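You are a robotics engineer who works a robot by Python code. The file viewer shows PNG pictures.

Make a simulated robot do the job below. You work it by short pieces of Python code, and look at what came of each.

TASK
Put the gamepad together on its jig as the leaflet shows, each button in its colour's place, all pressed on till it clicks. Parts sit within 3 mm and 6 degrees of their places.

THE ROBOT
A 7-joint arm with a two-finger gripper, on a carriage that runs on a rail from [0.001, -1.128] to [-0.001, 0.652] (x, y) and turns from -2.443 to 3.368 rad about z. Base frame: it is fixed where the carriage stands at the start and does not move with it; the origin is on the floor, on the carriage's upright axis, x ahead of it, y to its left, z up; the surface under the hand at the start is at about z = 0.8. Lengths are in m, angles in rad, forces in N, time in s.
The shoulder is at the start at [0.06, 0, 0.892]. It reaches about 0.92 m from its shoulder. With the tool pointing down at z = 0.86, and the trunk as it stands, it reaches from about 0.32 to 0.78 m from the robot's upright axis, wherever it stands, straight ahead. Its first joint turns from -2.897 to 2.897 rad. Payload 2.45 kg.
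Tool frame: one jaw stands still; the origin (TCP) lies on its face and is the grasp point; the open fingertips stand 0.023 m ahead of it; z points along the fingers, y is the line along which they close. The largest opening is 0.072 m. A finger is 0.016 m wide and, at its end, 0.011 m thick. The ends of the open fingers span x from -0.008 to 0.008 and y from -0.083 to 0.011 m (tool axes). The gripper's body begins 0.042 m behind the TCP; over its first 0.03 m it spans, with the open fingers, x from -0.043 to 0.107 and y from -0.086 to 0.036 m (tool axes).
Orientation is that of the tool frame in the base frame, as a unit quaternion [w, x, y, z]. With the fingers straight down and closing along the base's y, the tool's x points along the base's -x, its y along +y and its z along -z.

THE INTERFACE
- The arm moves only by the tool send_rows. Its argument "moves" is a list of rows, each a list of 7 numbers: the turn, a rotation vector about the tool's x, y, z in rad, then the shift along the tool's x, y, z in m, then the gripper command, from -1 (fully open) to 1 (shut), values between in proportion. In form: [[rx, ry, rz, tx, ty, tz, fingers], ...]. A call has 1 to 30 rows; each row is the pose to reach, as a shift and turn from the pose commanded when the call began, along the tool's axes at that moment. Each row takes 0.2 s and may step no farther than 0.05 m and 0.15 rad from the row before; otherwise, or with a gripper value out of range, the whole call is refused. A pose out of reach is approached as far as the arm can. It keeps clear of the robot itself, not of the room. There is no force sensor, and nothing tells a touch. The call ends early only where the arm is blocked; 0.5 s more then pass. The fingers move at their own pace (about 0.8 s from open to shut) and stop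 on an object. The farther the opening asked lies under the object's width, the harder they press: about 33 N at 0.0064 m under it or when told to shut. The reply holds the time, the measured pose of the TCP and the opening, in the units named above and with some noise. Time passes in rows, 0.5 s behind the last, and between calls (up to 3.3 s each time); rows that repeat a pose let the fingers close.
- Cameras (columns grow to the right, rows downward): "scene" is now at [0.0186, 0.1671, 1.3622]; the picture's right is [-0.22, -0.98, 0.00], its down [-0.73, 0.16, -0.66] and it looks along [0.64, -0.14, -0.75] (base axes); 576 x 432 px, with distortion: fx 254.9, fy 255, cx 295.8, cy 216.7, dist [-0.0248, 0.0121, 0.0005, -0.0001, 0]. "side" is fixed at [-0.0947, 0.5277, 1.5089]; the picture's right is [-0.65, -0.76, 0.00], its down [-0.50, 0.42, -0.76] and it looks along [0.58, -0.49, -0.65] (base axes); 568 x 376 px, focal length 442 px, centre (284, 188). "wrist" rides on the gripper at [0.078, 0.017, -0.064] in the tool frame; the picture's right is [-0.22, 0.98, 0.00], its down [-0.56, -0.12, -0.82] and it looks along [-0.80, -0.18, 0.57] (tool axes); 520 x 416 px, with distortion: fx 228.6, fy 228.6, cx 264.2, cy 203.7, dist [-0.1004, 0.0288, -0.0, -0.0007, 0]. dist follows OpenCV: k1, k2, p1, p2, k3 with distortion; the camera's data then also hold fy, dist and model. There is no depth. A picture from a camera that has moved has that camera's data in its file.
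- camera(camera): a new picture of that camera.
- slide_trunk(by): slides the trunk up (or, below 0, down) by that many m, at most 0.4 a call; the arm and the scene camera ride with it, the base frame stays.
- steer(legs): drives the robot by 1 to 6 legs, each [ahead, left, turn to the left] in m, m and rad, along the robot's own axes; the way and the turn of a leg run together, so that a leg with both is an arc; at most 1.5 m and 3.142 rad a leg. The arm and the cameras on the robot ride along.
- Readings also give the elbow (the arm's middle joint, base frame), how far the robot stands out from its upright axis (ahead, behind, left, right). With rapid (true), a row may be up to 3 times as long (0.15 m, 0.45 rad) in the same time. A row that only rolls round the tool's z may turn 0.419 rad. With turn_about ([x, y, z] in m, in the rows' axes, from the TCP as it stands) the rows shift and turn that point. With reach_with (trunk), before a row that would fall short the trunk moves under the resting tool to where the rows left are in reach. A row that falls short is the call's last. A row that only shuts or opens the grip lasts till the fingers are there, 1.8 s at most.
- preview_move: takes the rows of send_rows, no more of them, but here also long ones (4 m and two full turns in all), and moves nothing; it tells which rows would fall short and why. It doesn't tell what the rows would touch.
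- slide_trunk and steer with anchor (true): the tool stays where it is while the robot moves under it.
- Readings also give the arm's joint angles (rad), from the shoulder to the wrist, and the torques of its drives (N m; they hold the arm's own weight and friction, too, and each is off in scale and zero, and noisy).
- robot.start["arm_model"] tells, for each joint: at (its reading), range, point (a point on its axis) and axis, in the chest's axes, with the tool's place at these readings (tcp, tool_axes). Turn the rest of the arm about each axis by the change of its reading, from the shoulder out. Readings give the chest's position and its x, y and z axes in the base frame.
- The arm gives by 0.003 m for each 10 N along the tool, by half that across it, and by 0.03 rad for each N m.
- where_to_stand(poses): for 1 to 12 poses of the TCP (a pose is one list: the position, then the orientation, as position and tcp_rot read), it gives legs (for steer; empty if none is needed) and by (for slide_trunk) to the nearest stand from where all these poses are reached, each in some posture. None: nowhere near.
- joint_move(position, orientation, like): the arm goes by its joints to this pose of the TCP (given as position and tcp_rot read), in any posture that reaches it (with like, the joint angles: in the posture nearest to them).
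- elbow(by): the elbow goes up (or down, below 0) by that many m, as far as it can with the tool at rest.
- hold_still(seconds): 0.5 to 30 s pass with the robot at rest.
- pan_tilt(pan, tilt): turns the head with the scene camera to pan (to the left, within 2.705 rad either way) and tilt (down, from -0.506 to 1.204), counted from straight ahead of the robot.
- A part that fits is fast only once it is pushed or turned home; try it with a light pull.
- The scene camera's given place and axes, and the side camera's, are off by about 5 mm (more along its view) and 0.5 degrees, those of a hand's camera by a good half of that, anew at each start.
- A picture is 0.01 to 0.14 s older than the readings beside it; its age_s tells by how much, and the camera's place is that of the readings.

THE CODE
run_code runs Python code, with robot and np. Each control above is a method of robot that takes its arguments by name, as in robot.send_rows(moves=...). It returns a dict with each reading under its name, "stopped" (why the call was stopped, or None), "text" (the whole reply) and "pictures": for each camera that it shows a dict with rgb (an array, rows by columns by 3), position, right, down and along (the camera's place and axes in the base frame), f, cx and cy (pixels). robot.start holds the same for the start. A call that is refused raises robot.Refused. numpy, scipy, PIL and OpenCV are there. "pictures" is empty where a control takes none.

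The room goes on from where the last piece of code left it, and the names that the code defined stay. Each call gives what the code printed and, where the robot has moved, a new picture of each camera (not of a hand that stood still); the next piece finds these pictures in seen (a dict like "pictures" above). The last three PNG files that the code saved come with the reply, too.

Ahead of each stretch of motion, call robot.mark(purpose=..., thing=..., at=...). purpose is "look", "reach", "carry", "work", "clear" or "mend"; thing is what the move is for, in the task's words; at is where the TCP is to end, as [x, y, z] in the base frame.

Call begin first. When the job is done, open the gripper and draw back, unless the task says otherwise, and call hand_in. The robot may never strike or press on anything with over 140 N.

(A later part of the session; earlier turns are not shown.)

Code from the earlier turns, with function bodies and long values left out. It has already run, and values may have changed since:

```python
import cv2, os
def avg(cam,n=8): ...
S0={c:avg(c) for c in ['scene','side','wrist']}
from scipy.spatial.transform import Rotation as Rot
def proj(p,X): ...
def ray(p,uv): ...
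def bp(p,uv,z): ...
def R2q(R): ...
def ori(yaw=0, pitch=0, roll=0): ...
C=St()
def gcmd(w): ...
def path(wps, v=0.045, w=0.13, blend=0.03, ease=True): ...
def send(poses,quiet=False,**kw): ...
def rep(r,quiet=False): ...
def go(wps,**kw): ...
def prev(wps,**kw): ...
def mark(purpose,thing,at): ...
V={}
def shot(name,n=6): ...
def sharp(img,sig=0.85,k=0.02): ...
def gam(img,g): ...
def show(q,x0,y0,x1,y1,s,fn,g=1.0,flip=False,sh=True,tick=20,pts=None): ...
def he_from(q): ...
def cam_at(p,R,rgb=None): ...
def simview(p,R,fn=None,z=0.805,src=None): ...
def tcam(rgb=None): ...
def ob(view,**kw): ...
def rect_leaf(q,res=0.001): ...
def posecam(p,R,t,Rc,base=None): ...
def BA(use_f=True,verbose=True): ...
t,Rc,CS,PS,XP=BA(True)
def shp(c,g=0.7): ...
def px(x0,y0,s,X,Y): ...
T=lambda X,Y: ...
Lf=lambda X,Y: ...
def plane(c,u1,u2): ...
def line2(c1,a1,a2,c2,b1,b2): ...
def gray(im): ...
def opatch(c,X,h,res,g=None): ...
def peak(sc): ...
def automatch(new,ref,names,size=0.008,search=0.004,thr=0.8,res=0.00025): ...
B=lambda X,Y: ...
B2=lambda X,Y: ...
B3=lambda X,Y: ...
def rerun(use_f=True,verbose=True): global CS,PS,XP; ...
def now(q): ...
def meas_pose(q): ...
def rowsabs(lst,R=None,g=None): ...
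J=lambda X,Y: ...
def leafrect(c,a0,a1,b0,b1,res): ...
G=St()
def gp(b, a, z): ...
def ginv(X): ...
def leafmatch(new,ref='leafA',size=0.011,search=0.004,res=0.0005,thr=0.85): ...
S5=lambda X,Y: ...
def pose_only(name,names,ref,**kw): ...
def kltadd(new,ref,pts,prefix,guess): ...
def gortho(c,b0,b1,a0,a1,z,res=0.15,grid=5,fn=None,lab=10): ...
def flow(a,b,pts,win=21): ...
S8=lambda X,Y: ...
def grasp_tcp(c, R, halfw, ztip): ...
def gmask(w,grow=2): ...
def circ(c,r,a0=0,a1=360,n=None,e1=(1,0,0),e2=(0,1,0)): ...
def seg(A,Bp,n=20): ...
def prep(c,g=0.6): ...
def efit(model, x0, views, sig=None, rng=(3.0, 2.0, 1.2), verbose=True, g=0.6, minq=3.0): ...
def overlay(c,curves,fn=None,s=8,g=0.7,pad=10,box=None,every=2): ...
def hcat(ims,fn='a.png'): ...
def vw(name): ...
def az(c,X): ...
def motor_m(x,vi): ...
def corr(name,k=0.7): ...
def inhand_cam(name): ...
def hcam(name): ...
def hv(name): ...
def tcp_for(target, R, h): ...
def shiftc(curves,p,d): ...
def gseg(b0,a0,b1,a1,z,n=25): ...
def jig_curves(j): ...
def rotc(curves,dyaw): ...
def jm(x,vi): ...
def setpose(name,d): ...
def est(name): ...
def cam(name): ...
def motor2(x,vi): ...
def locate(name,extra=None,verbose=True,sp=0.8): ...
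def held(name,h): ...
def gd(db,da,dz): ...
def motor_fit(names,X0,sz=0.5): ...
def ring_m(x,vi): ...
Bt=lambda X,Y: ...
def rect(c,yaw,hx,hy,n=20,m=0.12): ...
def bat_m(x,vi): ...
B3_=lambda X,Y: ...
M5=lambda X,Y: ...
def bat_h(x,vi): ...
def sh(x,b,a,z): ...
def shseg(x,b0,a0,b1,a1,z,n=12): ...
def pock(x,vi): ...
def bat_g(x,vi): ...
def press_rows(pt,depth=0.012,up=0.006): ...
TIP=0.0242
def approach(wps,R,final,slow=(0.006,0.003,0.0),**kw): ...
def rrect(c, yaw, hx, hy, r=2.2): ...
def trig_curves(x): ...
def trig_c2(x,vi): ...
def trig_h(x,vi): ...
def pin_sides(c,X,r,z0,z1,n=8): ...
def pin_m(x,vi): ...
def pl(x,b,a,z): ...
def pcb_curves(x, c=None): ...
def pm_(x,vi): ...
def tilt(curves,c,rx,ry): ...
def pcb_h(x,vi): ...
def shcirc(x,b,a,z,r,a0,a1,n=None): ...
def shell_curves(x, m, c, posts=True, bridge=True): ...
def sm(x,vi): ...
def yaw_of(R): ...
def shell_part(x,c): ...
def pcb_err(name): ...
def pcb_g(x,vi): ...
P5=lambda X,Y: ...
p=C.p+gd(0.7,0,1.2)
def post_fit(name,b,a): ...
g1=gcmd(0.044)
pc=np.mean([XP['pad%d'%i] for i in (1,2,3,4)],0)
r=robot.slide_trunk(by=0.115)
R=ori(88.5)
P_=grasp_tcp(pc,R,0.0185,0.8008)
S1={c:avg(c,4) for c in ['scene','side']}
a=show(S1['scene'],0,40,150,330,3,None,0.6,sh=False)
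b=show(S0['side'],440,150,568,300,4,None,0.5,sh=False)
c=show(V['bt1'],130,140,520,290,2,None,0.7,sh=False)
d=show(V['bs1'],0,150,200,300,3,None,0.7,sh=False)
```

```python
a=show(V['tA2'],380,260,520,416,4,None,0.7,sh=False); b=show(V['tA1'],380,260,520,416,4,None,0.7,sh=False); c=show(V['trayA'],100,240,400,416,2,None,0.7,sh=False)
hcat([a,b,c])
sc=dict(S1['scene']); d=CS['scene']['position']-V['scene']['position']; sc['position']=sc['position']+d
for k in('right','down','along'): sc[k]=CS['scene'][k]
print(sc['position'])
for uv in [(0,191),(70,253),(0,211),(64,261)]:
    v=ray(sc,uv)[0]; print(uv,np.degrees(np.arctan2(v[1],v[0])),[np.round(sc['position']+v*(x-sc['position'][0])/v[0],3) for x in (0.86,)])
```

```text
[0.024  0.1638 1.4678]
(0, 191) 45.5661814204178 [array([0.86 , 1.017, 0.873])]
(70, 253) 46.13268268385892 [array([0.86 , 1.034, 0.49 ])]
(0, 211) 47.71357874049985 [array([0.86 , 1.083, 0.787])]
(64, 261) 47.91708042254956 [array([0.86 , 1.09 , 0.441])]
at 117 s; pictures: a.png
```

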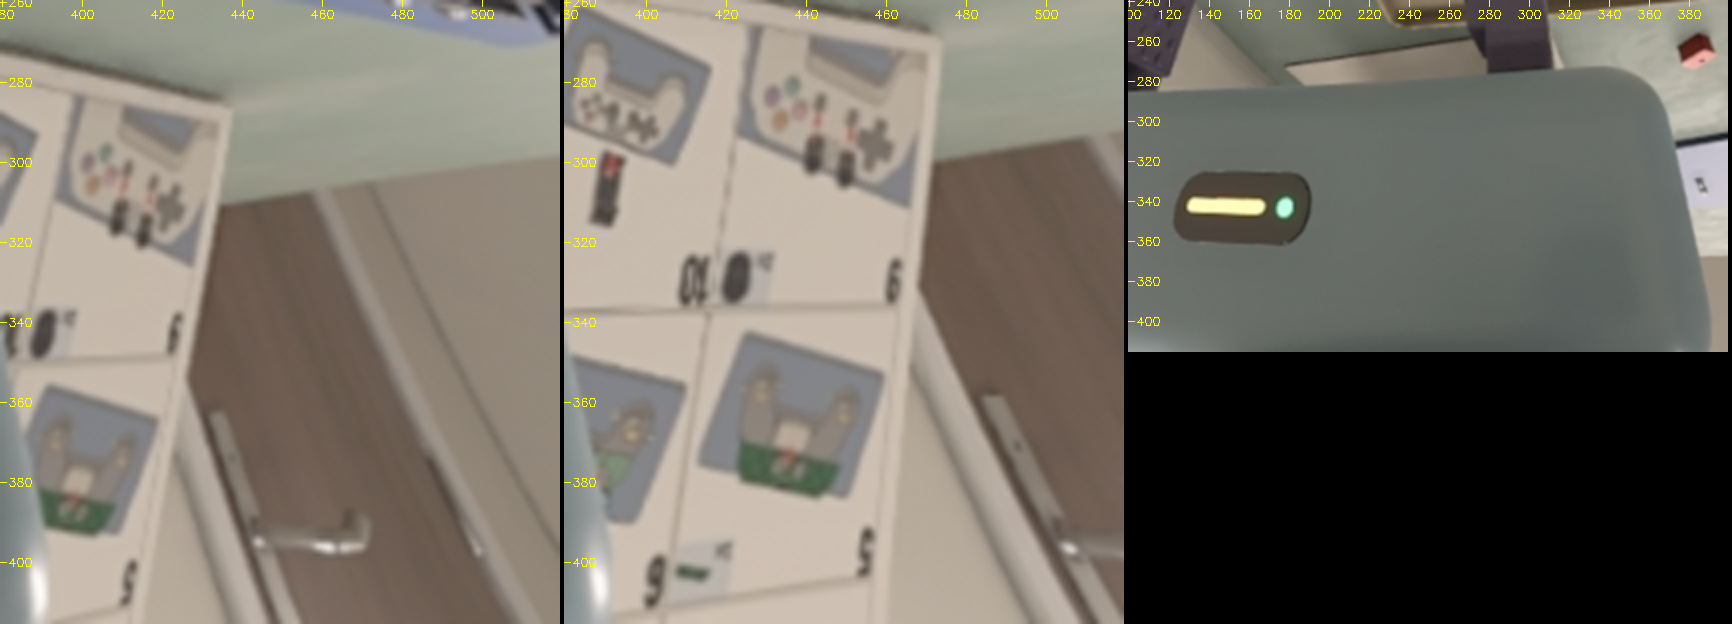

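```python
def bearing(c,uv):
    v=ray(c,uv)[0]; return c['position'][:2],v[:2]/np.linalg.norm(v[:2])
def inter(a,b):
    t_=np.linalg.solve(np.c_[a[1],-b[1]],b[0]-a[0]); return a[0]+a[1]*t_[0]
c2,c1=cam('tA2'),cam('tA1')
for nm,us,ws in [('frame outer',[(0,191),(70,253)],[(c2,px(380,260,4,176,460)),(c2,px(380,260,4,242,620)),(c1,px(380,260,4,912-564,370)),(c1,px(380,260,4,1050-564,620))]),('leaf edge',[(0,211),(64,261)],[(c2,px(380,260,4,188,380)),(c2,px(380,260,4,295,620)),(c1,px(380,260,4,920-564,290)),(c1,px(380,260,4,1098-564,620))])]:
    print(nm,[np.round(inter(bearing(sc,u),bearing(c,w)),3).tolist() for u in us for c,w in ws])
```

```text
frame outer [[0.843, 0.999], [0.825, 0.981], [0.842, 0.998], [0.821, 0.977], [0.853, 1.026], [0.835, 1.008], [0.852, 1.026], [0.831, 1.003]]
leaf edge [[0.832, 1.052], [0.803, 1.02], [0.832, 1.052], [0.816, 1.035], [0.835, 1.062], [0.806, 1.03], [0.836, 1.063], [0.82, 1.045]]
at 117 s; pictures: none, as the robot has not moved
```

```python
Rpd=ori(0,11)
def tcp_at(pt,R,tp): return np.asarray(pt)-R@np.array(tp)
pg=tcp_at([pc[0],pc[1],0.7994+0.0006],Rpd,[0.005,-0.021,TIP]); print(pg,'body ahead',(pg+Rpd@np.array([-0.043,0,-0.042]))[0])
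ph=pg+[-0.002,0,0.010]
wps=[([0.53,0.0,0.95],ori(45,3),None),(ph+[-0.05,0,0.055],Rpd,gcmd(0.043))]
prev(wps+[(ph,Rpd,None),(pg,Rpd,None)])
mark('reach','rubber pad',pg)
send(approach(wps,Rpd,ph,blend=0.05))
q=shot('pd1',8); now(q)
automatch('pd1','bt1',['pad1','pad2','pad3','pad4'],size=0.0035,search=0.004)
show(q,170,90,320,200,8,'a.png',0.7,tick=10);
```

```text
[ 0.7964 -0.0931  0.8247] body ahead 0.8306298615618957
18 every row is in reach
t 121.7 cmd [ 0.7944 -0.0931  0.8347] dp mm [0.2 1.9 0.2] dr mrad [ 0.  -0.4  0. ] w 0.0428 q [ 0.17  1.22  0.11  0.76 -0.4   1.14 -0.4 ] tau [0.7, -25.79, -0.22, -8.62, -0.03, -0.29, -0.06] chest z 1.0046
picture reading dp [-0.2  1.4 -0.7] dr [ 1.2 -0.4  1.9]
{'pad1': (0.94, array([-0.3, -1.6])), 'pad2': (0.95, array([-0.3, -1.4])), 'pad3': (0.92, array([-0.6, -1.4])), 'pad4': (0.95, array([-0.2, -1.5]))}
at 122 s; pictures: scene, wrist, side, a.png
```

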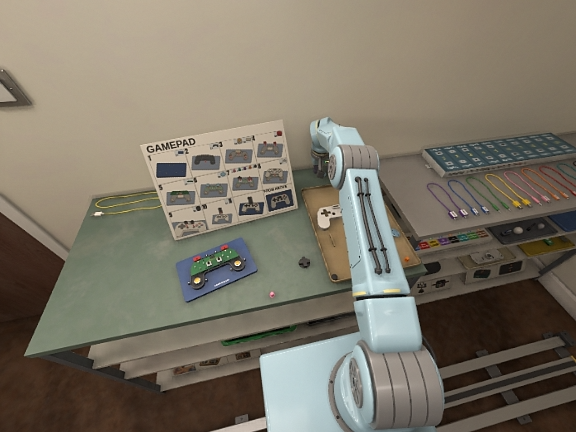

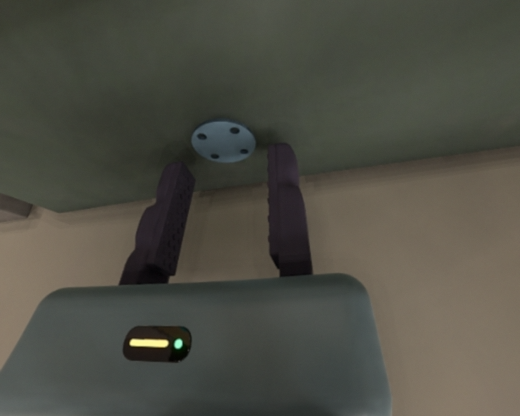

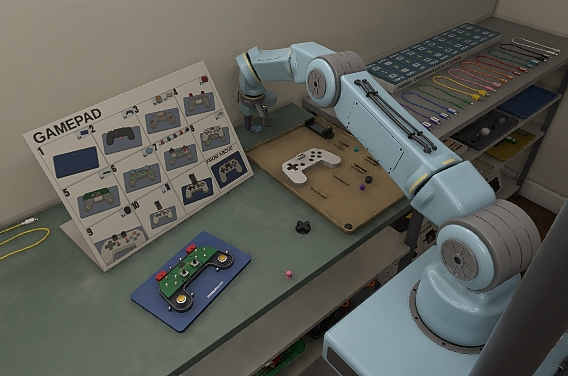

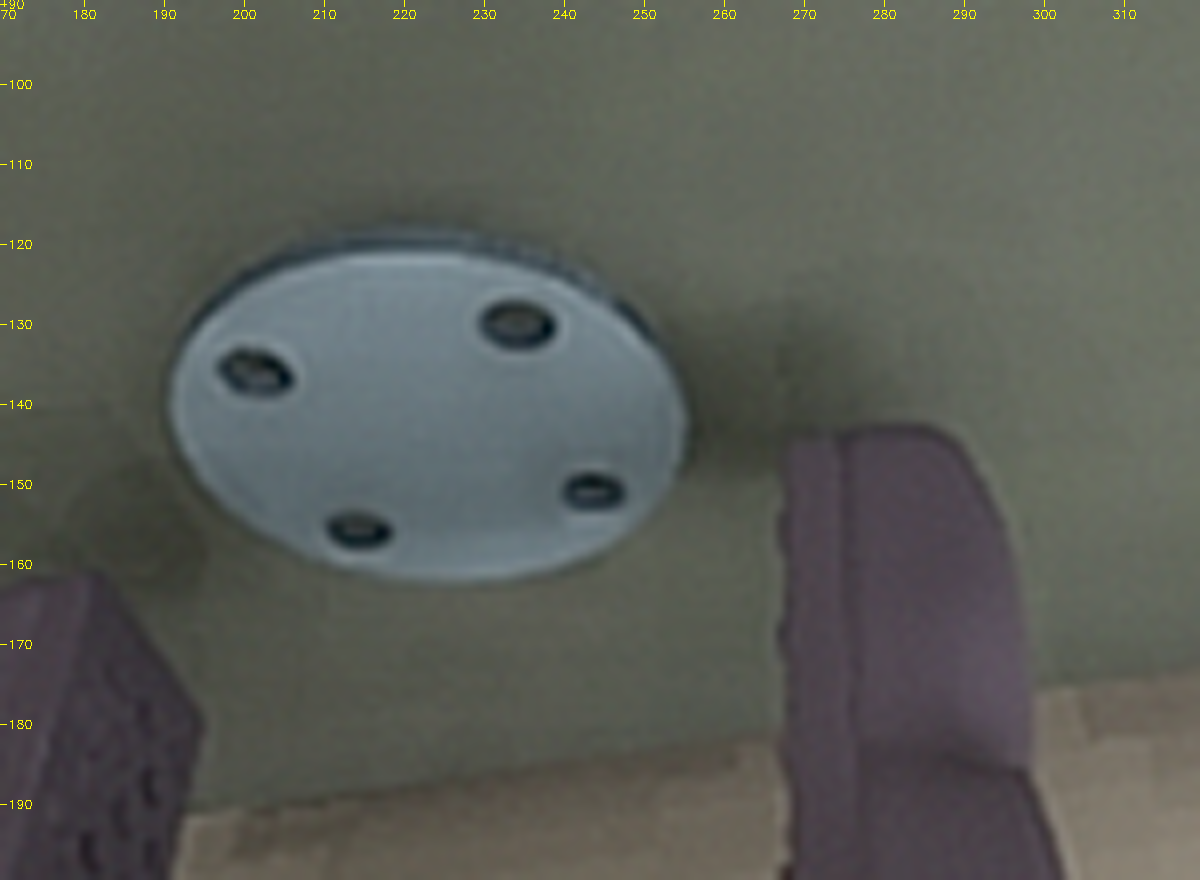

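```python
def pad_curves(x,c=None,rim=(0,360)):
    # x: centre of the top face (mm), yaw of a hole, tilt x, tilt y, rim r, hole r, thickness
    c0=np.array(x[:3])*1e-3; cs=[circ(c0,x[6]*1e-3,*rim,n=int((rim[1]-rim[0])/5))]
    for k in range(4):
        a=np.radians(x[3]+90*k); cs.append(circ(c0+0.012*np.array([np.cos(a),np.sin(a),0]),x[7]*1e-3,n=14))
    if c is not None:
        an=az(c,c0); cs.append(circ(c0-[0,0,x[8]*1e-3],x[6]*1e-3,an-35,an+35,14))
    return tilt(cs,x[:3],x[4],x[5])
cp_=cam('pd1')
xd=efit(lambda x,vi:pad_curves(x,cp_),[795.7,-115.6,800.9,46.5,0,0,17,2.2,1.6],[vw('pd1')],sig=[3,3,2,5,0.2,0.2,2,1,1],rng=(2,1.5,1.2),g=0.7)
overlay(cp_,pad_curves(xd,cp_),'a.png',s=10,every=1);
```

```text
fit [ 795.11 -115.23  801.33   43.67   -0.04   -0.03   16.5     2.15    1.6 ] +- [0.57 0.25 0.5  0.38 0.17 0.17 0.11 0.06 1.  ] n 128 med 0.06
at 122 s; pictures: a.png
```

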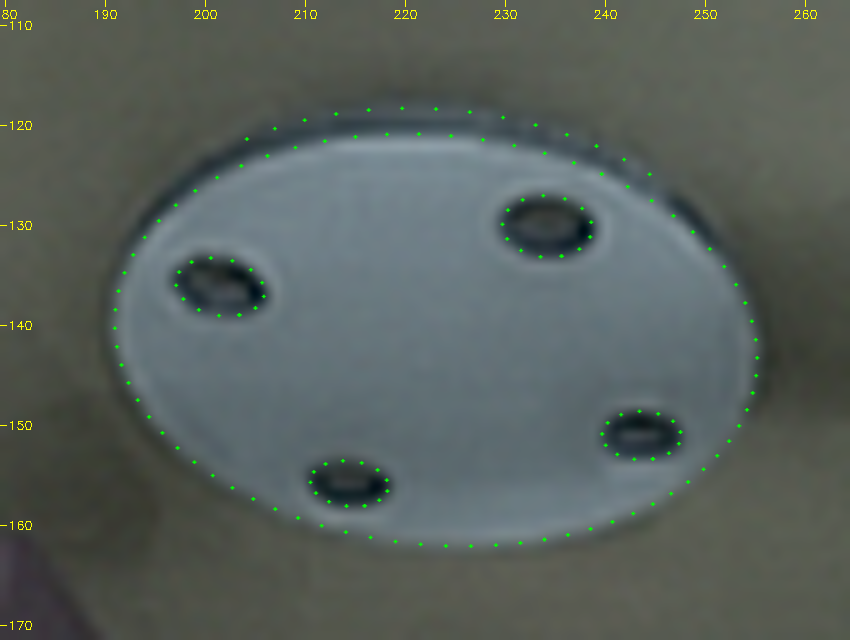

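```python
low=np.array([xd[0]*1e-3-0.0030,xd[1]*1e-3+0.0165+0.0014,0.7994-0.0009])
pg=tcp_at(low,Rpd,[0.008,0,TIP])+corr('pd1',0.7); print(pg,corr('pd1',1))
send(rowsabs([pg+[0,0,0.006],pg+[0,0,0.002],pg]))
q=shot('pd2',4); now(q)
def pad_in_hand(name,x0,sig=(3,1.5,3,4,4,4,0.02,0.02,0.01),rng=(4,2.5,1.5,1.2),mask=True):
    hc=hcam(name); return efit(lambda x,vi:pad_curves(x),x0,[(hc,gmask(V[name]['w'],1) if mask else None)],sig=sig,rng=rng,g=0.7)
xdh=pad_in_hand('pd2',[-5.3,-17.9,-22.8,xd[3],0,11,*xd[6:]])
n_=Rot.from_euler('xy',xdh[4:6],degrees=True).apply([0,0,1]); print('pad top above the low corner',(xdh[:3]-np.array([-8,0,-24.2]))@n_)
overlay(hcam('pd2'),pad_curves(xdh),'a.png',s=8,every=1,pad=25);
```

```text
[ 0.7954 -0.0979  0.8239] [ 0.0001 -0.0008  0.0002]
t 122.5 cmd [ 0.7954 -0.0979  0.8239] dp mm [1.2 0.3 0.7] dr mrad [ 0.  -2.4  0. ] w 0.0428 q [ 0.18  1.24  0.11  0.75 -0.4   1.13 -0.41] tau [0.77, -25.61, -0.2, -8.3, -0.05, -0.26, -0.07] chest z 1.0046
picture reading dp [ 0.5  0.6 -0.1] dr [0.5 0.1 0.8]
fit [ -4.09 -17.49 -22.73  43.49  -0.04  10.91  16.5    2.16   1.6 ] +- [0.32 0.15 0.36 0.4  0.3  0.31 0.02 0.02 0.01] n 123 med 0.06
pad top above the low corner 2.1684489326402594
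at 123 s; pictures: scene, wrist, side, a.png
```

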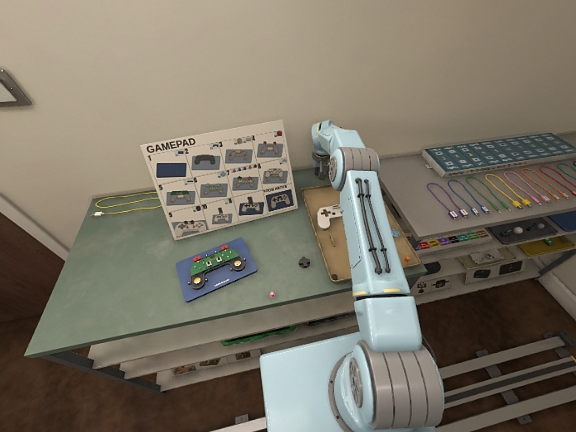

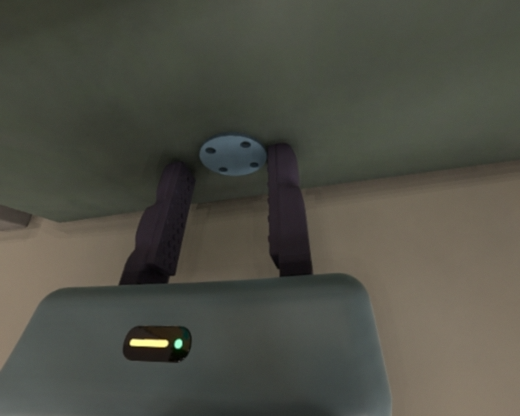

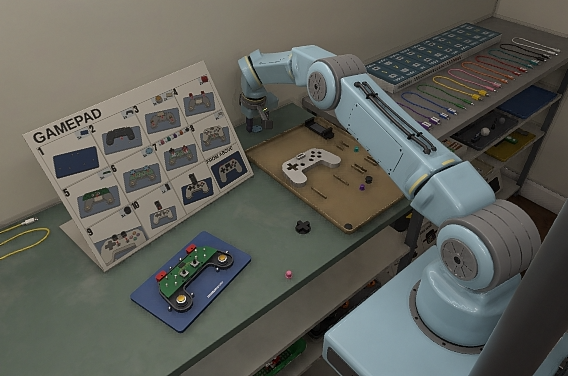

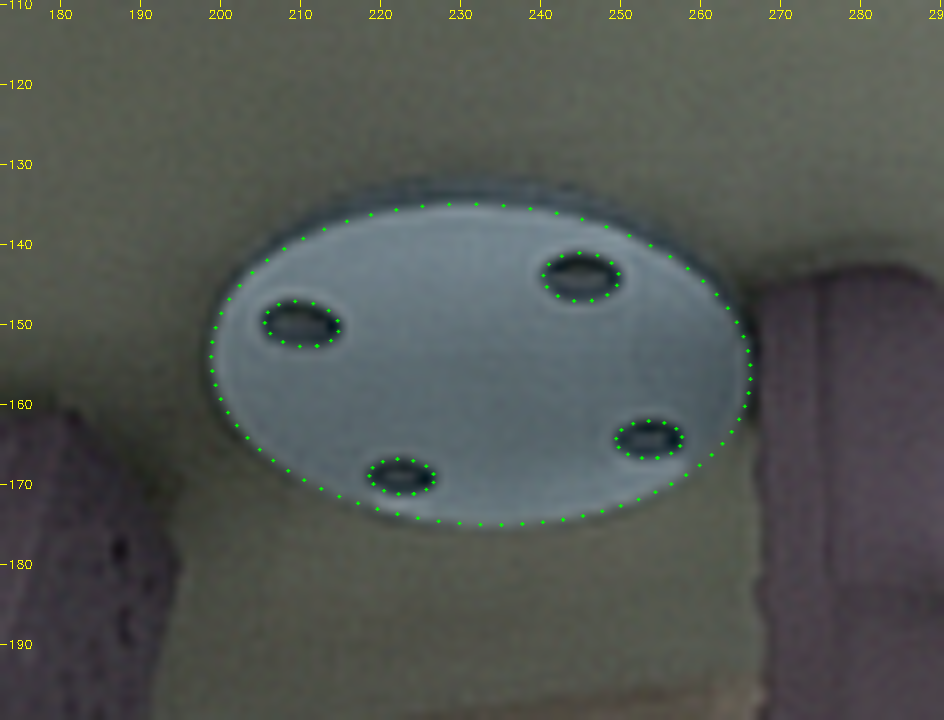

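```python
p=C.p+[-0.0006,0,-0.0006]; gpad=gcmd(0.0285)
send(rowsabs([[*p,gcmd(0.037)],[*p,gpad],[*p,gpad],[*(p+[0,0,0.003]),gpad],[*(p+[-0.001,0,0.008]),gpad]]))
q=shot('pd3',6); now(q)
xdh=pad_in_hand('pd3',[-4.8,-16,-22.7,43.5,0,11,*xd[6:]])
overlay(hcam('pd3'),pad_curves(xdh),'a.png',s=8,every=1,pad=25);
```

```text
t 124.3 cmd [ 0.7938 -0.0979  0.8313] dp mm [ 0.9 -0.2  0.6] dr mrad [ 0.  -2.4  0. ] w 0.0317 q [ 0.18  1.23  0.11  0.77 -0.4   1.13 -0.41] tau [0.89, -24.81, -0.22, -9.05, -0.15, -0.14, -0.19] chest z 1.0046
picture reading dp [ 0.4 -0.6  0. ] dr [-0.3 -0.3  0.1]
fit [ -4.44 -15.95 -22.17  43.59  -0.06  11.11  16.5    2.15   1.6 ] +- [0.39 0.18 0.45 0.41 0.36 0.34 0.02 0.02 0.01] n 107 med 0.08
at 124 s; pictures: scene, wrist, side, a.png
```

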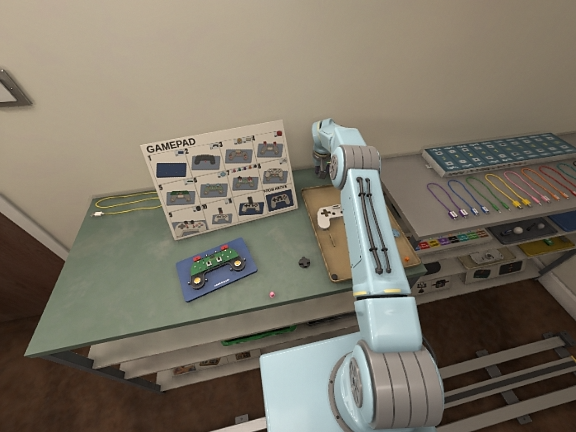

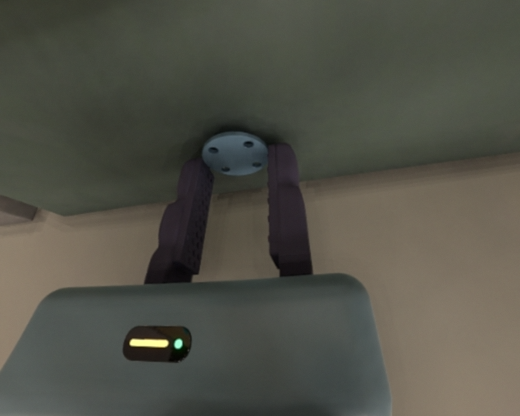

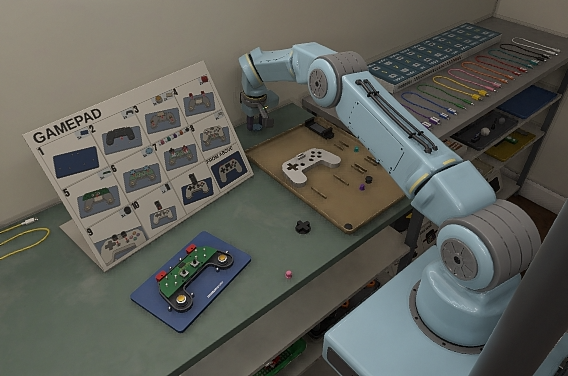

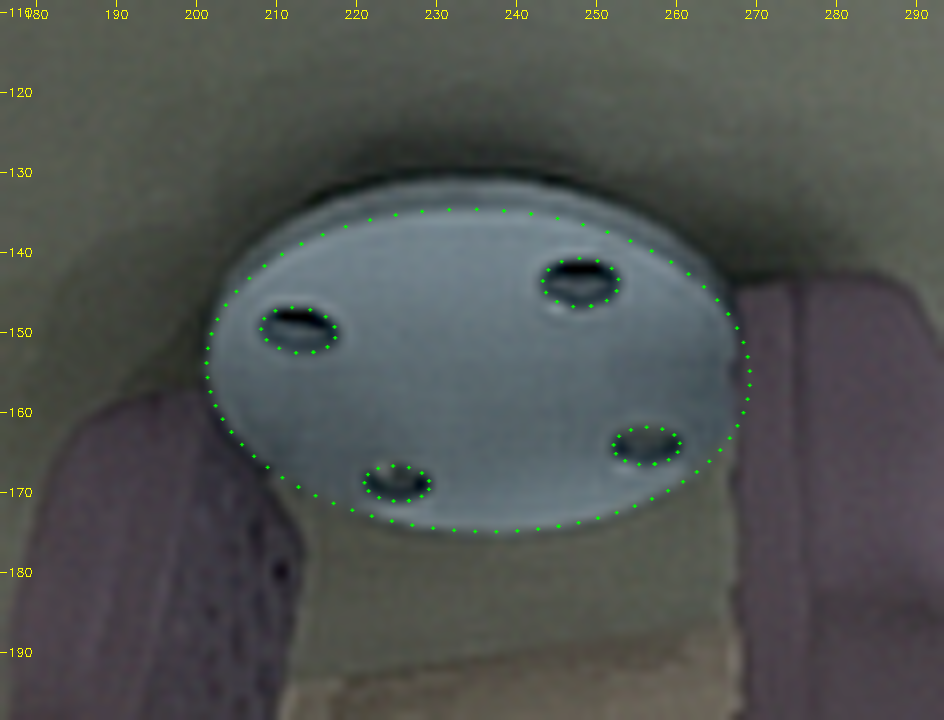

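```python
def H2W(p,R,P_):  # hand frame (m) to world
    return p+(np.asarray(P_)*[-1,1,-1])@R.T
hd=xdh[:3]-2.2*Rot.from_euler('xy',xdh[4:6],degrees=True).apply([0,0,1])
Rq=ori(G.yaw+0.15-xdh[3]+90,11)
PG=np.array([-0.68,-0.2,0.2])
ph=tcp_for(sh(PG,-1.24,41.1,830.5),Rq,hd)
mark('carry','rubber pad',tcp_for(sh(PG,-1.24,41.1,822),Rq,hd))
wps=[(C.p+[-0.025,0,0.045],None,None),([0.56,-0.03,0.895],ori(25,11),None),(ph+[-0.002,-0.02,0.03],Rq,None)]
send(approach(wps,Rq,ph,blend=0.04,v=0.04))
q=shot('pd4',8); locate('pd4',sp=1.2)
xdh=pad_in_hand('pd4',xdh)
def pcb_vis(name,x0,hide=None,sig=(1,1,1,0.2,0.1,0.1)):
    m=gmask(V[name]['w'],2)
    if hide is not None:
        m=m.astype(np.uint8); cv2.fillConvexPoly(m,cv2.convexHull(np.round(hide).astype(np.int32)),1); m=cv2.dilate(m,np.ones((5,5)))>0
    return efit(pcb_g,x0,[(cam(name),m)],sig=sig,rng=(2.5,1.5,1.2),g=0.8)
hide=proj(hcam('pd4'),np.vstack([pad_curves(xdh)[0],pad_curves(xdh)[0]-[0,0,0.003]]))
xg=pcb_vis('pd4',[*PG,819.9,0,0],hide)
overlay(cam('pd4'),pcb_g(xg,0),'a.png',s=4,every=1,box=(0,40,340,240));
```

```text
t 129.1 cmd [0.4372 0.362  0.8553] dp mm [-0.6 -1.4 -0.5] dr mrad [-1.8  1.8 -3.9] w 0.0317 q [-0.53  0.72  0.29  1.9  -0.46  0.44 -0.14] tau [0.88, -18.34, 1.51, -5.76, -0.04, -0.13, -0.1] chest z 1.0067
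fit [ 0.04 -0.52 -0.56  0.13 -0.29  0.21] +- [0.16 0.32 0.17 1.57 1.78 1.67] n 57 med 0.06
pd4 tcp in G [-13.82  50.73 854.43] err to cmd [-0.25 -1.23 -0.88] rot [-1.   0.6 -3.8]
fit [ -4.18 -16.08 -22.51  43.45  -0.24  11.    16.51   2.15   1.6 ] +- [0.42 0.19 0.48 0.43 0.36 0.38 0.02 0.02 0.01] n 104 med 0.11
fit [ -0.48  -0.23   0.39 819.89  -0.01  -0.03] +- [0.13 0.07 0.11 0.13 0.09 0.09] n 107 med 0.18
at 129 s; pictures: scene, wrist, side, a.png
```

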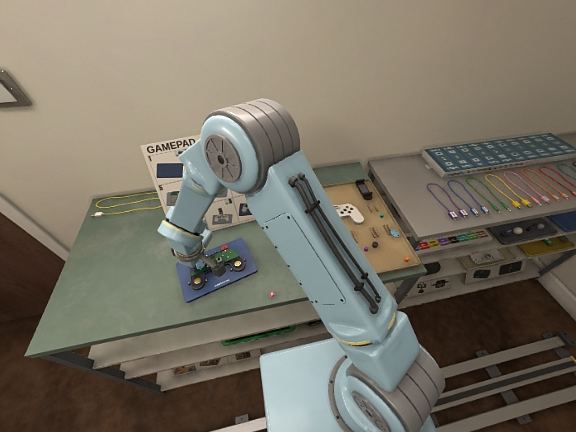

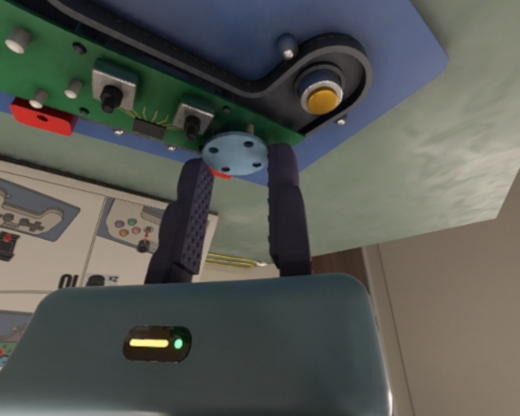

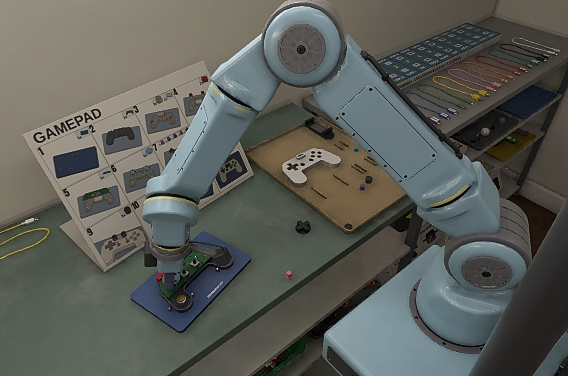

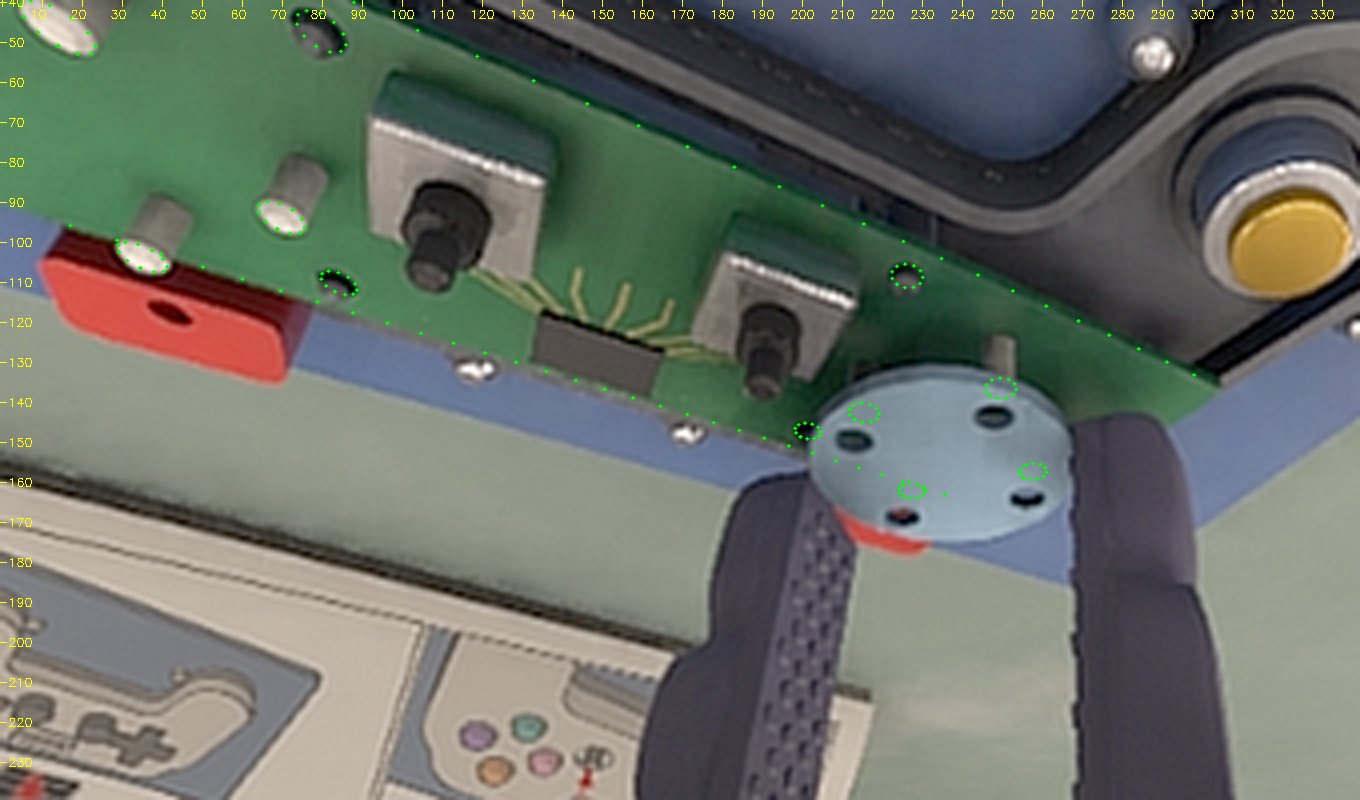

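```python
def pad_state(name,xh_,t=2.2):
    p,R=est(name); n=Rot.from_euler('xy',xh_[4:6],degrees=True); c=H2W(p,R,(xh_[:3]-t*n.apply([0,0,1]))*1e-3)
    d=H2W(0,R,n.apply([np.cos(np.radians(xh_[3])),np.sin(np.radians(xh_[3])),0])); nn_=H2W(0,R,n.apply([0,0,1]))
    return ginv(c),(np.degrees(np.arctan2(d[1],d[0]))-G.yaw+45)%90-45,np.degrees(nn_[:2])
def pad_err(name,a0,xh_,xg0,refit=True):
    locate(name,sp=1.2,verbose=False)
    hide=proj(hcam(name),np.vstack([pad_curves(xh_)[0],pad_curves(xh_)[0]-[0,0,0.003]]))
    xg=pcb_vis(name,[*xg0[:3],819.9,0,0],hide)
    c,yw,tl=pad_state(name,xh_); tg=ginv(sh(xg,-1.24,a0,826.85))
    print('pad - pin tips',np.round(c-tg,2),'yaw',round(yw-xg[2],2),'tilt',np.round(tl,2),'cmd err',np.round(ginv(est(name)[0])-ginv(C.p),2)); return c-tg,yw-xg[2],xg
xdh[:3]=[-4.25,-16.03,-22.42]
e,ey,xg=pad_err('pd4',41.1,xdh,xg)
hd=xdh[:3]-2.2*Rot.from_euler('xy',xdh[4:6],degrees=True).apply([0,0,1])
def move_held(h,d,dyaw=0):
    X=C.p+C.R@np.array([-h[0],h[1],-h[2]])*1e-3; R=Rot.from_euler('z',dyaw,degrees=True).as_matrix()@C.R
    return tcp_for(X+gd(*d),R,h),R
p,R=move_held(hd,[-e[0],-e[1],0.9-e[2]],-ey)
send(rowsabs([p+[0,0,0.001],p],R=R))
q=shot('pd5',4); e,ey,xg=pad_err('pd5',41.1,xdh,xg)
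```

```text
fit [ -0.48  -0.23   0.39 819.88  -0.01  -0.03] +- [0.13 0.07 0.11 0.13 0.09 0.09] n 107 med 0.18
pad - pin tips [-0.16 -1.14  2.56] yaw -0.59 tilt [-0.18  0.17] cmd err [-0.25 -1.23 -0.88]
t 129.8 cmd [0.437  0.363  0.8536] dp mm [ 1.2 -0.8 -0.5] dr mrad [-0.5  1.7 -1.4] w 0.0317 q [-0.53  0.73  0.3   1.9  -0.47  0.44 -0.15] tau [0.71, -17.62, 1.02, -5.74, -0.05, -0.16, -0.15] chest z 1.0067
fit [ -0.4   -0.33   0.42 819.89  -0.01  -0.03] +- [0.12 0.06 0.11 0.12 0.09 0.09] n 109 med 0.22
pad - pin tips [-0.32  1.34  1.39] yaw 0.21 tilt [-0.15  0.16] cmd err [-0.55 -0.04 -0.38]
at 130 s; pictures: scene, wrist, side
```

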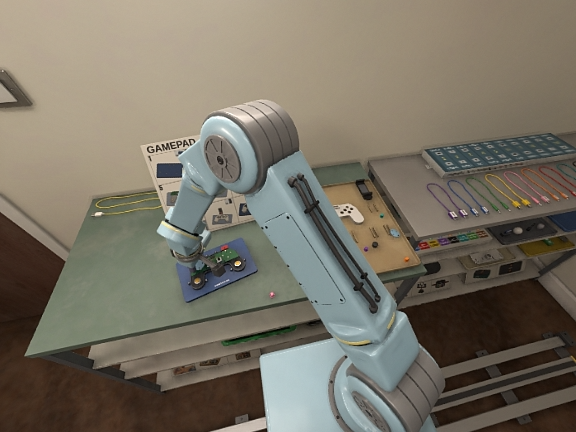

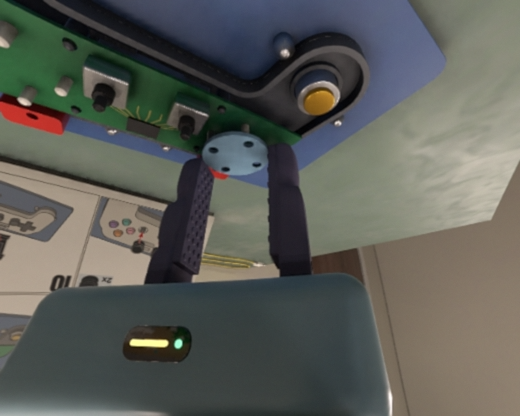

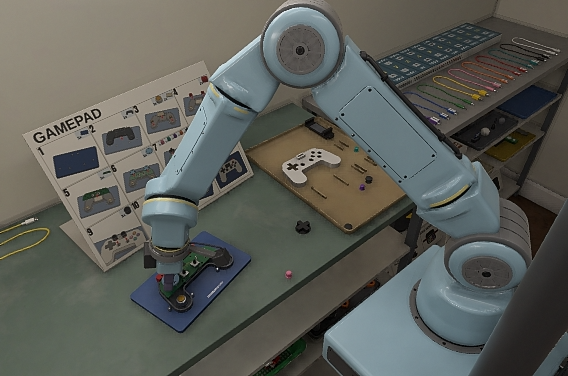

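```python
p,R=move_held(hd,[0.3,-1.15,-0.7],-0.1)
send(rowsabs([p],R=R))
q=shot('pd6',4); e,ey,xg=pad_err('pd6',41.1,xdh,xg)
```

```text
t 130.3 cmd [0.4376 0.362  0.8529] dp mm [ 0.8 -0.1 -0.3] dr mrad [-0.5  1.7  0.4] w 0.0317 q [-0.52  0.73  0.3   1.9  -0.47  0.44 -0.15] tau [0.78, -18.18, 1.81, -5.43, -0.03, -0.25, -0.15] chest z 1.0067
fit [ -0.39  -0.29   0.45 819.89  -0.01  -0.03] +- [0.13 0.07 0.11 0.13 0.09 0.09] n 105 med 0.21
pad - pin tips [ 0.24 -0.17  1.28] yaw 0.16 tilt [-0.15  0.19] cmd err [-0.33 -0.37  0.21]
at 130 s; pictures: scene, wrist, side
```

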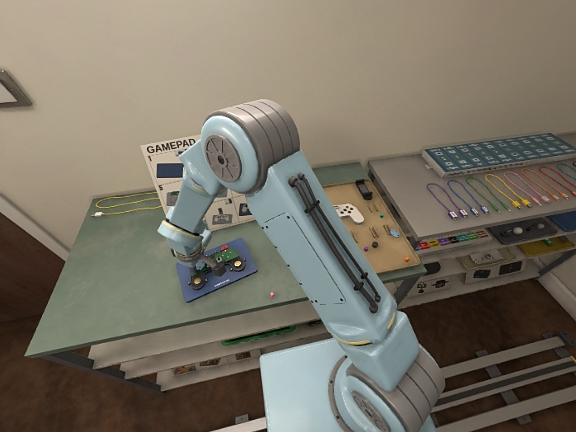

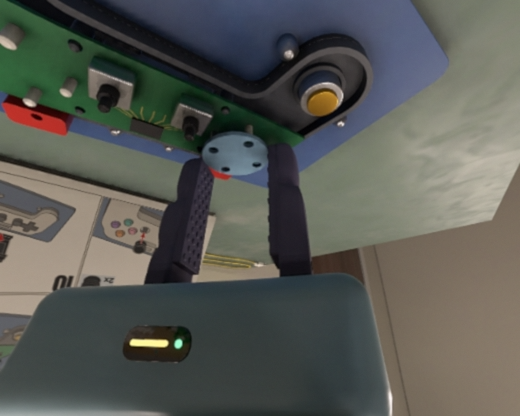

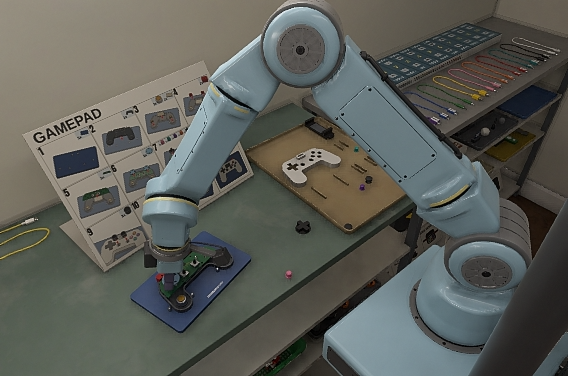

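```python
p=C.p+gd(-0.1,0.1,0)
send(rowsabs([p+gd(0,0,-1.3),p+gd(0,0,-2.6),p+gd(0,0,-3.9)]))
q=shot('pd7',4); x7=pad_in_hand('pd7',xdh); e,ey,xg=pad_err('pd7',41.1,x7,xg)
show(q,185,110,300,200,9,'a.png',0.7,tick=10);
```

```text
t 131.1 cmd [0.4375 0.362  0.849 ] dp mm [ 0.5 -0.1 -0.4] dr mrad [-0.5  1.7  0.4] w 0.0317 q [-0.53  0.73  0.29  1.9  -0.47  0.43 -0.14] tau [0.83, -17.8, 1.27, -5.44, -0.03, -0.27, -0.08] chest z 1.0066
fit [ -4.42 -15.96 -22.29  41.3   -0.24  11.08  16.5    2.15   1.6 ] +- [0.44 0.21 0.52 0.59 0.41 0.4  0.02 0.02 0.01] n 91 med 0.12
fit [ -0.09   0.2    0.36 819.9   -0.01  -0.04] +- [0.14 0.07 0.12 0.14 0.09 0.09] n 93 med 0.19
pad - pin tips [-0.24 -0.38 -2.35] yaw -1.89 tilt [-0.16  0.27] cmd err [-0.17 -0.09  0.37]
at 131 s; pictures: scene, wrist, side, a.png
```

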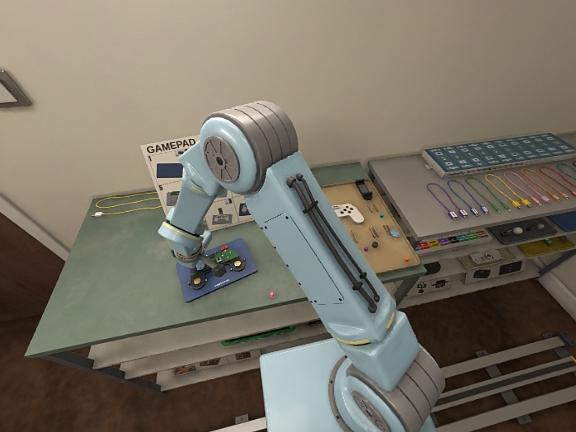

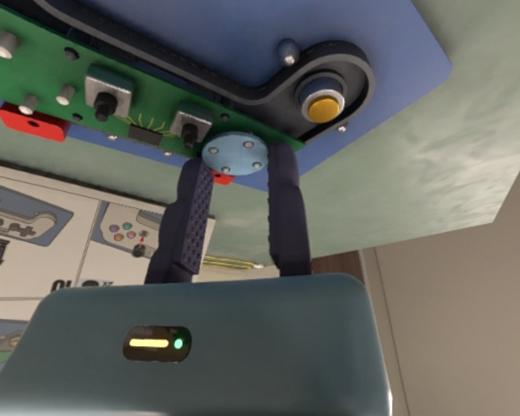

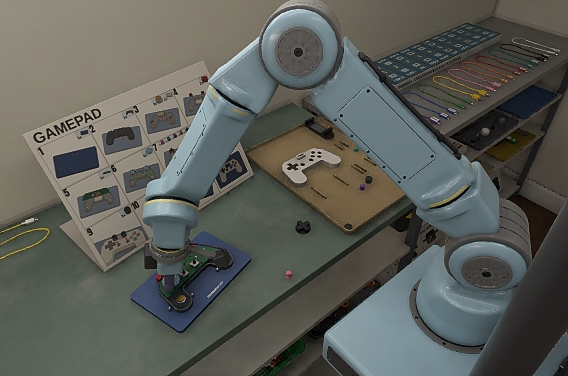

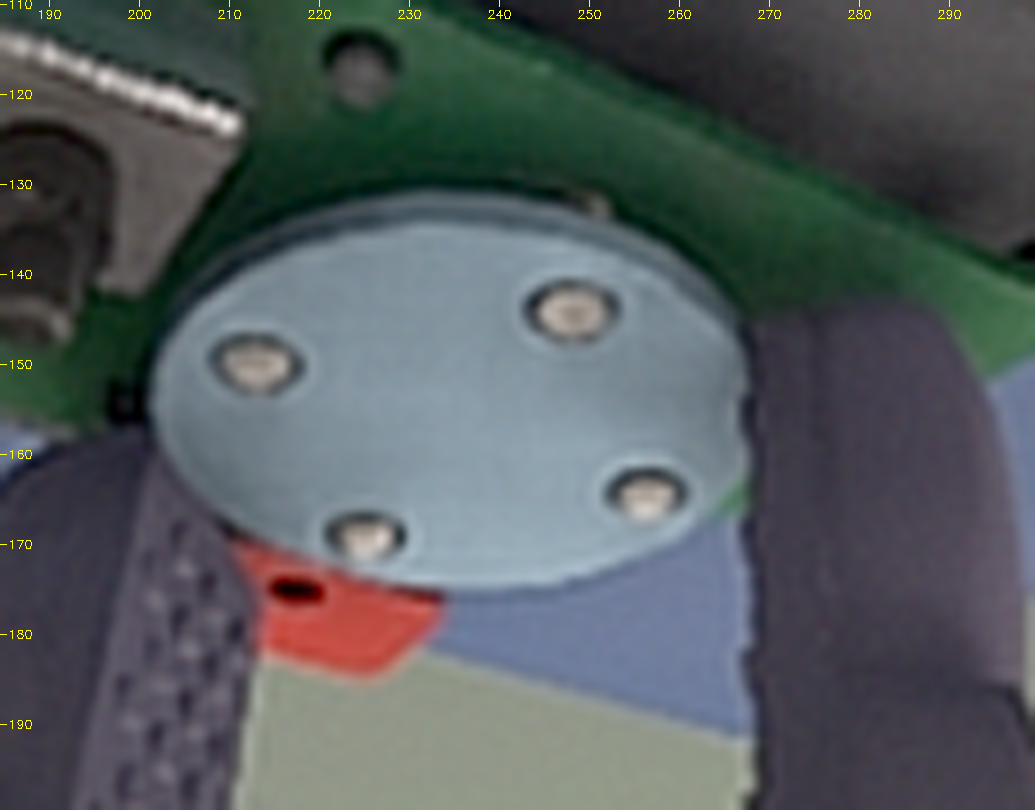

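```python
p=C.p.copy(); g1=gcmd(0.038); e_=C.R@np.array([0,0.0012,0])
send(rowsabs([p+gd(0,0,-1.5),p+gd(0,0,-2.8),[*(p+gd(0,0,-2.8)),g1],[*(p+e_+gd(0,0,0)),g1],[*(p+e_+gd(0,0,10)),g1]]),quiet=True)
def finger_press_point(b,a,z,xg,R): return sh(xg,b,a,z)-R@np.array([0,0.0055,0])
RGp=ori(90+G.yaw+xg[2]); ppad=finger_press_point(-1.24,41.1,822.1,xg,RGp)
mark('work','rubber pad',ppad+[0,0,TIP])
send(path([(ppad+[0,0,TIP+0.019],RGp,gcmd(0.052))])+rowsabs([ppad+[0,0,TIP+0.012],ppad+[0,0,TIP+0.008]],R=RGp,g=gcmd(0.052)))
q=shot('pd8',6); locate('pd8',sp=1.2); xg=pcb_vis('pd8',[*xg[:3],819.9,0,0])
print('finger centre',ginv(held('pd8',[0,5.5,-24.2]))-ginv(sh(xg,-1.24,41.1,822.1)))
show(q,200,80,340,200,7,'a.png',0.7,tick=10);
```

```text
t 135.3 cmd [0.4569 0.3564 0.8543] dp mm [0.4 1.  0.3] dr mrad [-2.4 -3.2  0.4] w 0.0517 q [-0.42  0.82  0.46  1.73 -0.74  0.84 -0.91] tau [0.26, -19.04, 2.82, -5.84, -0.04, -0.19, -0.01] chest z 1.0067
fit [ 0.31  0.33  0.43  0.57 -0.26  0.01] +- [0.18 0.3  0.11 1.65 1.75 1.32] n 74 med 0.06
pd8 tcp in G [  4.56  41.98 854.58] err to cmd [0.65 0.66 0.28] rot [-1.4 -2.2 -0.1]
fit [ -0.01   0.33   0.23 820.06   0.01  -0.01] +- [0.06 0.15 0.11 0.15 0.1  0.1 ] n 81 med 0.19
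finger centre [0.5169 0.4695 8.2677]
at 135 s; pictures: scene, wrist, side, a.png
```

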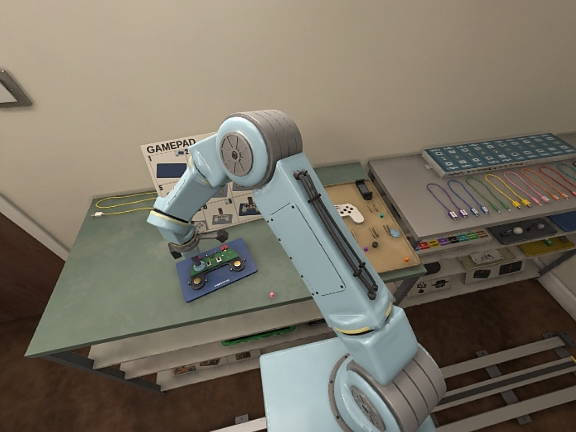

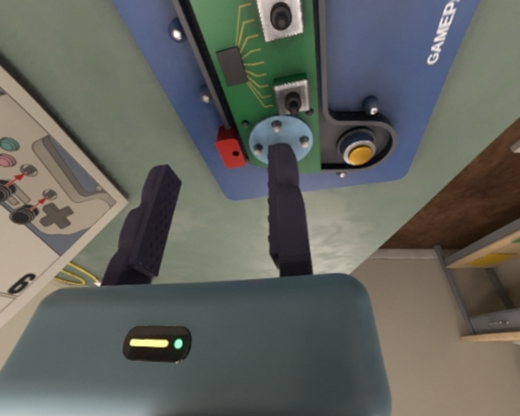

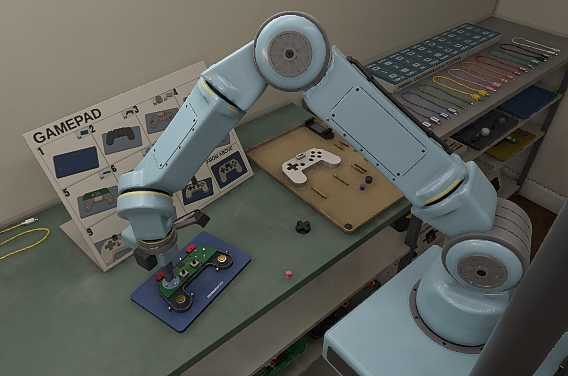

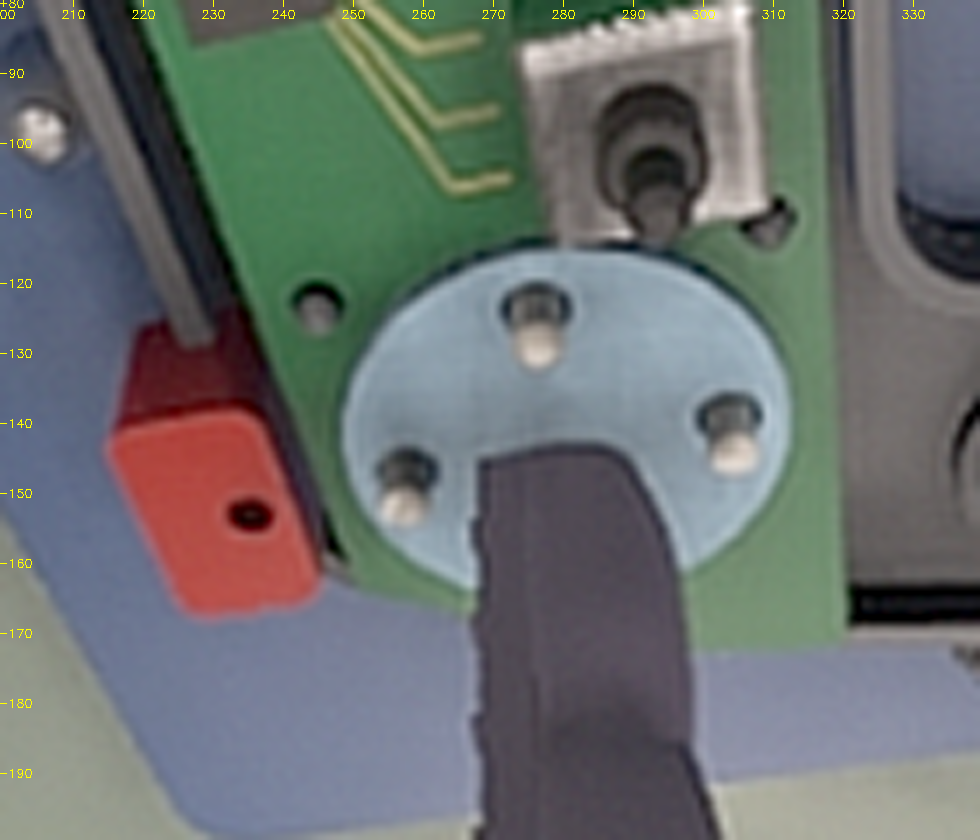

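```python
ppad=ppad+gd(-0.2,-0.3,0)
send(rowsabs(press_rows(ppad,depth=0.011)[:5]))
q=shot('pd9',3); locate('pd9',sp=2); print('tip z',ginv(held('pd9',[0,5.5,-24.2])))
a=show(V['start'],185,78,225,120,14,None,0.8,tick=10); b=show(V['tB1'],112,210,182,256,12,None,0.8,tick=10); hcat([a,b])
```

```text
t 136.4 cmd [0.4568 0.3561 0.8353] dp mm [ 1.3  0.1 10.5] dr mrad [ 2.  -4.   0.4] w 0.0517 q [-0.43  0.83  0.46  1.73 -0.75  0.81 -0.89] tau [0.24, -8.75, -0.03, -1.51, -0.1, -0.6, -0.15] chest z 1.0063
fit [ 0.14  0.67  0.92  0.64 -0.29 -0.49] +- [0.18 0.3  0.1  1.61 1.73 1.31] n 75 med 0.08
pd9 tcp in G [  4.61  41.55 846.14] err to cmd [ 0.9   0.52 10.84] rot [ 1.5 -5.1  0.8]
tip z [ -0.7602  41.5102 821.9063]
at 136 s; pictures: scene, wrist, side, a.png
```

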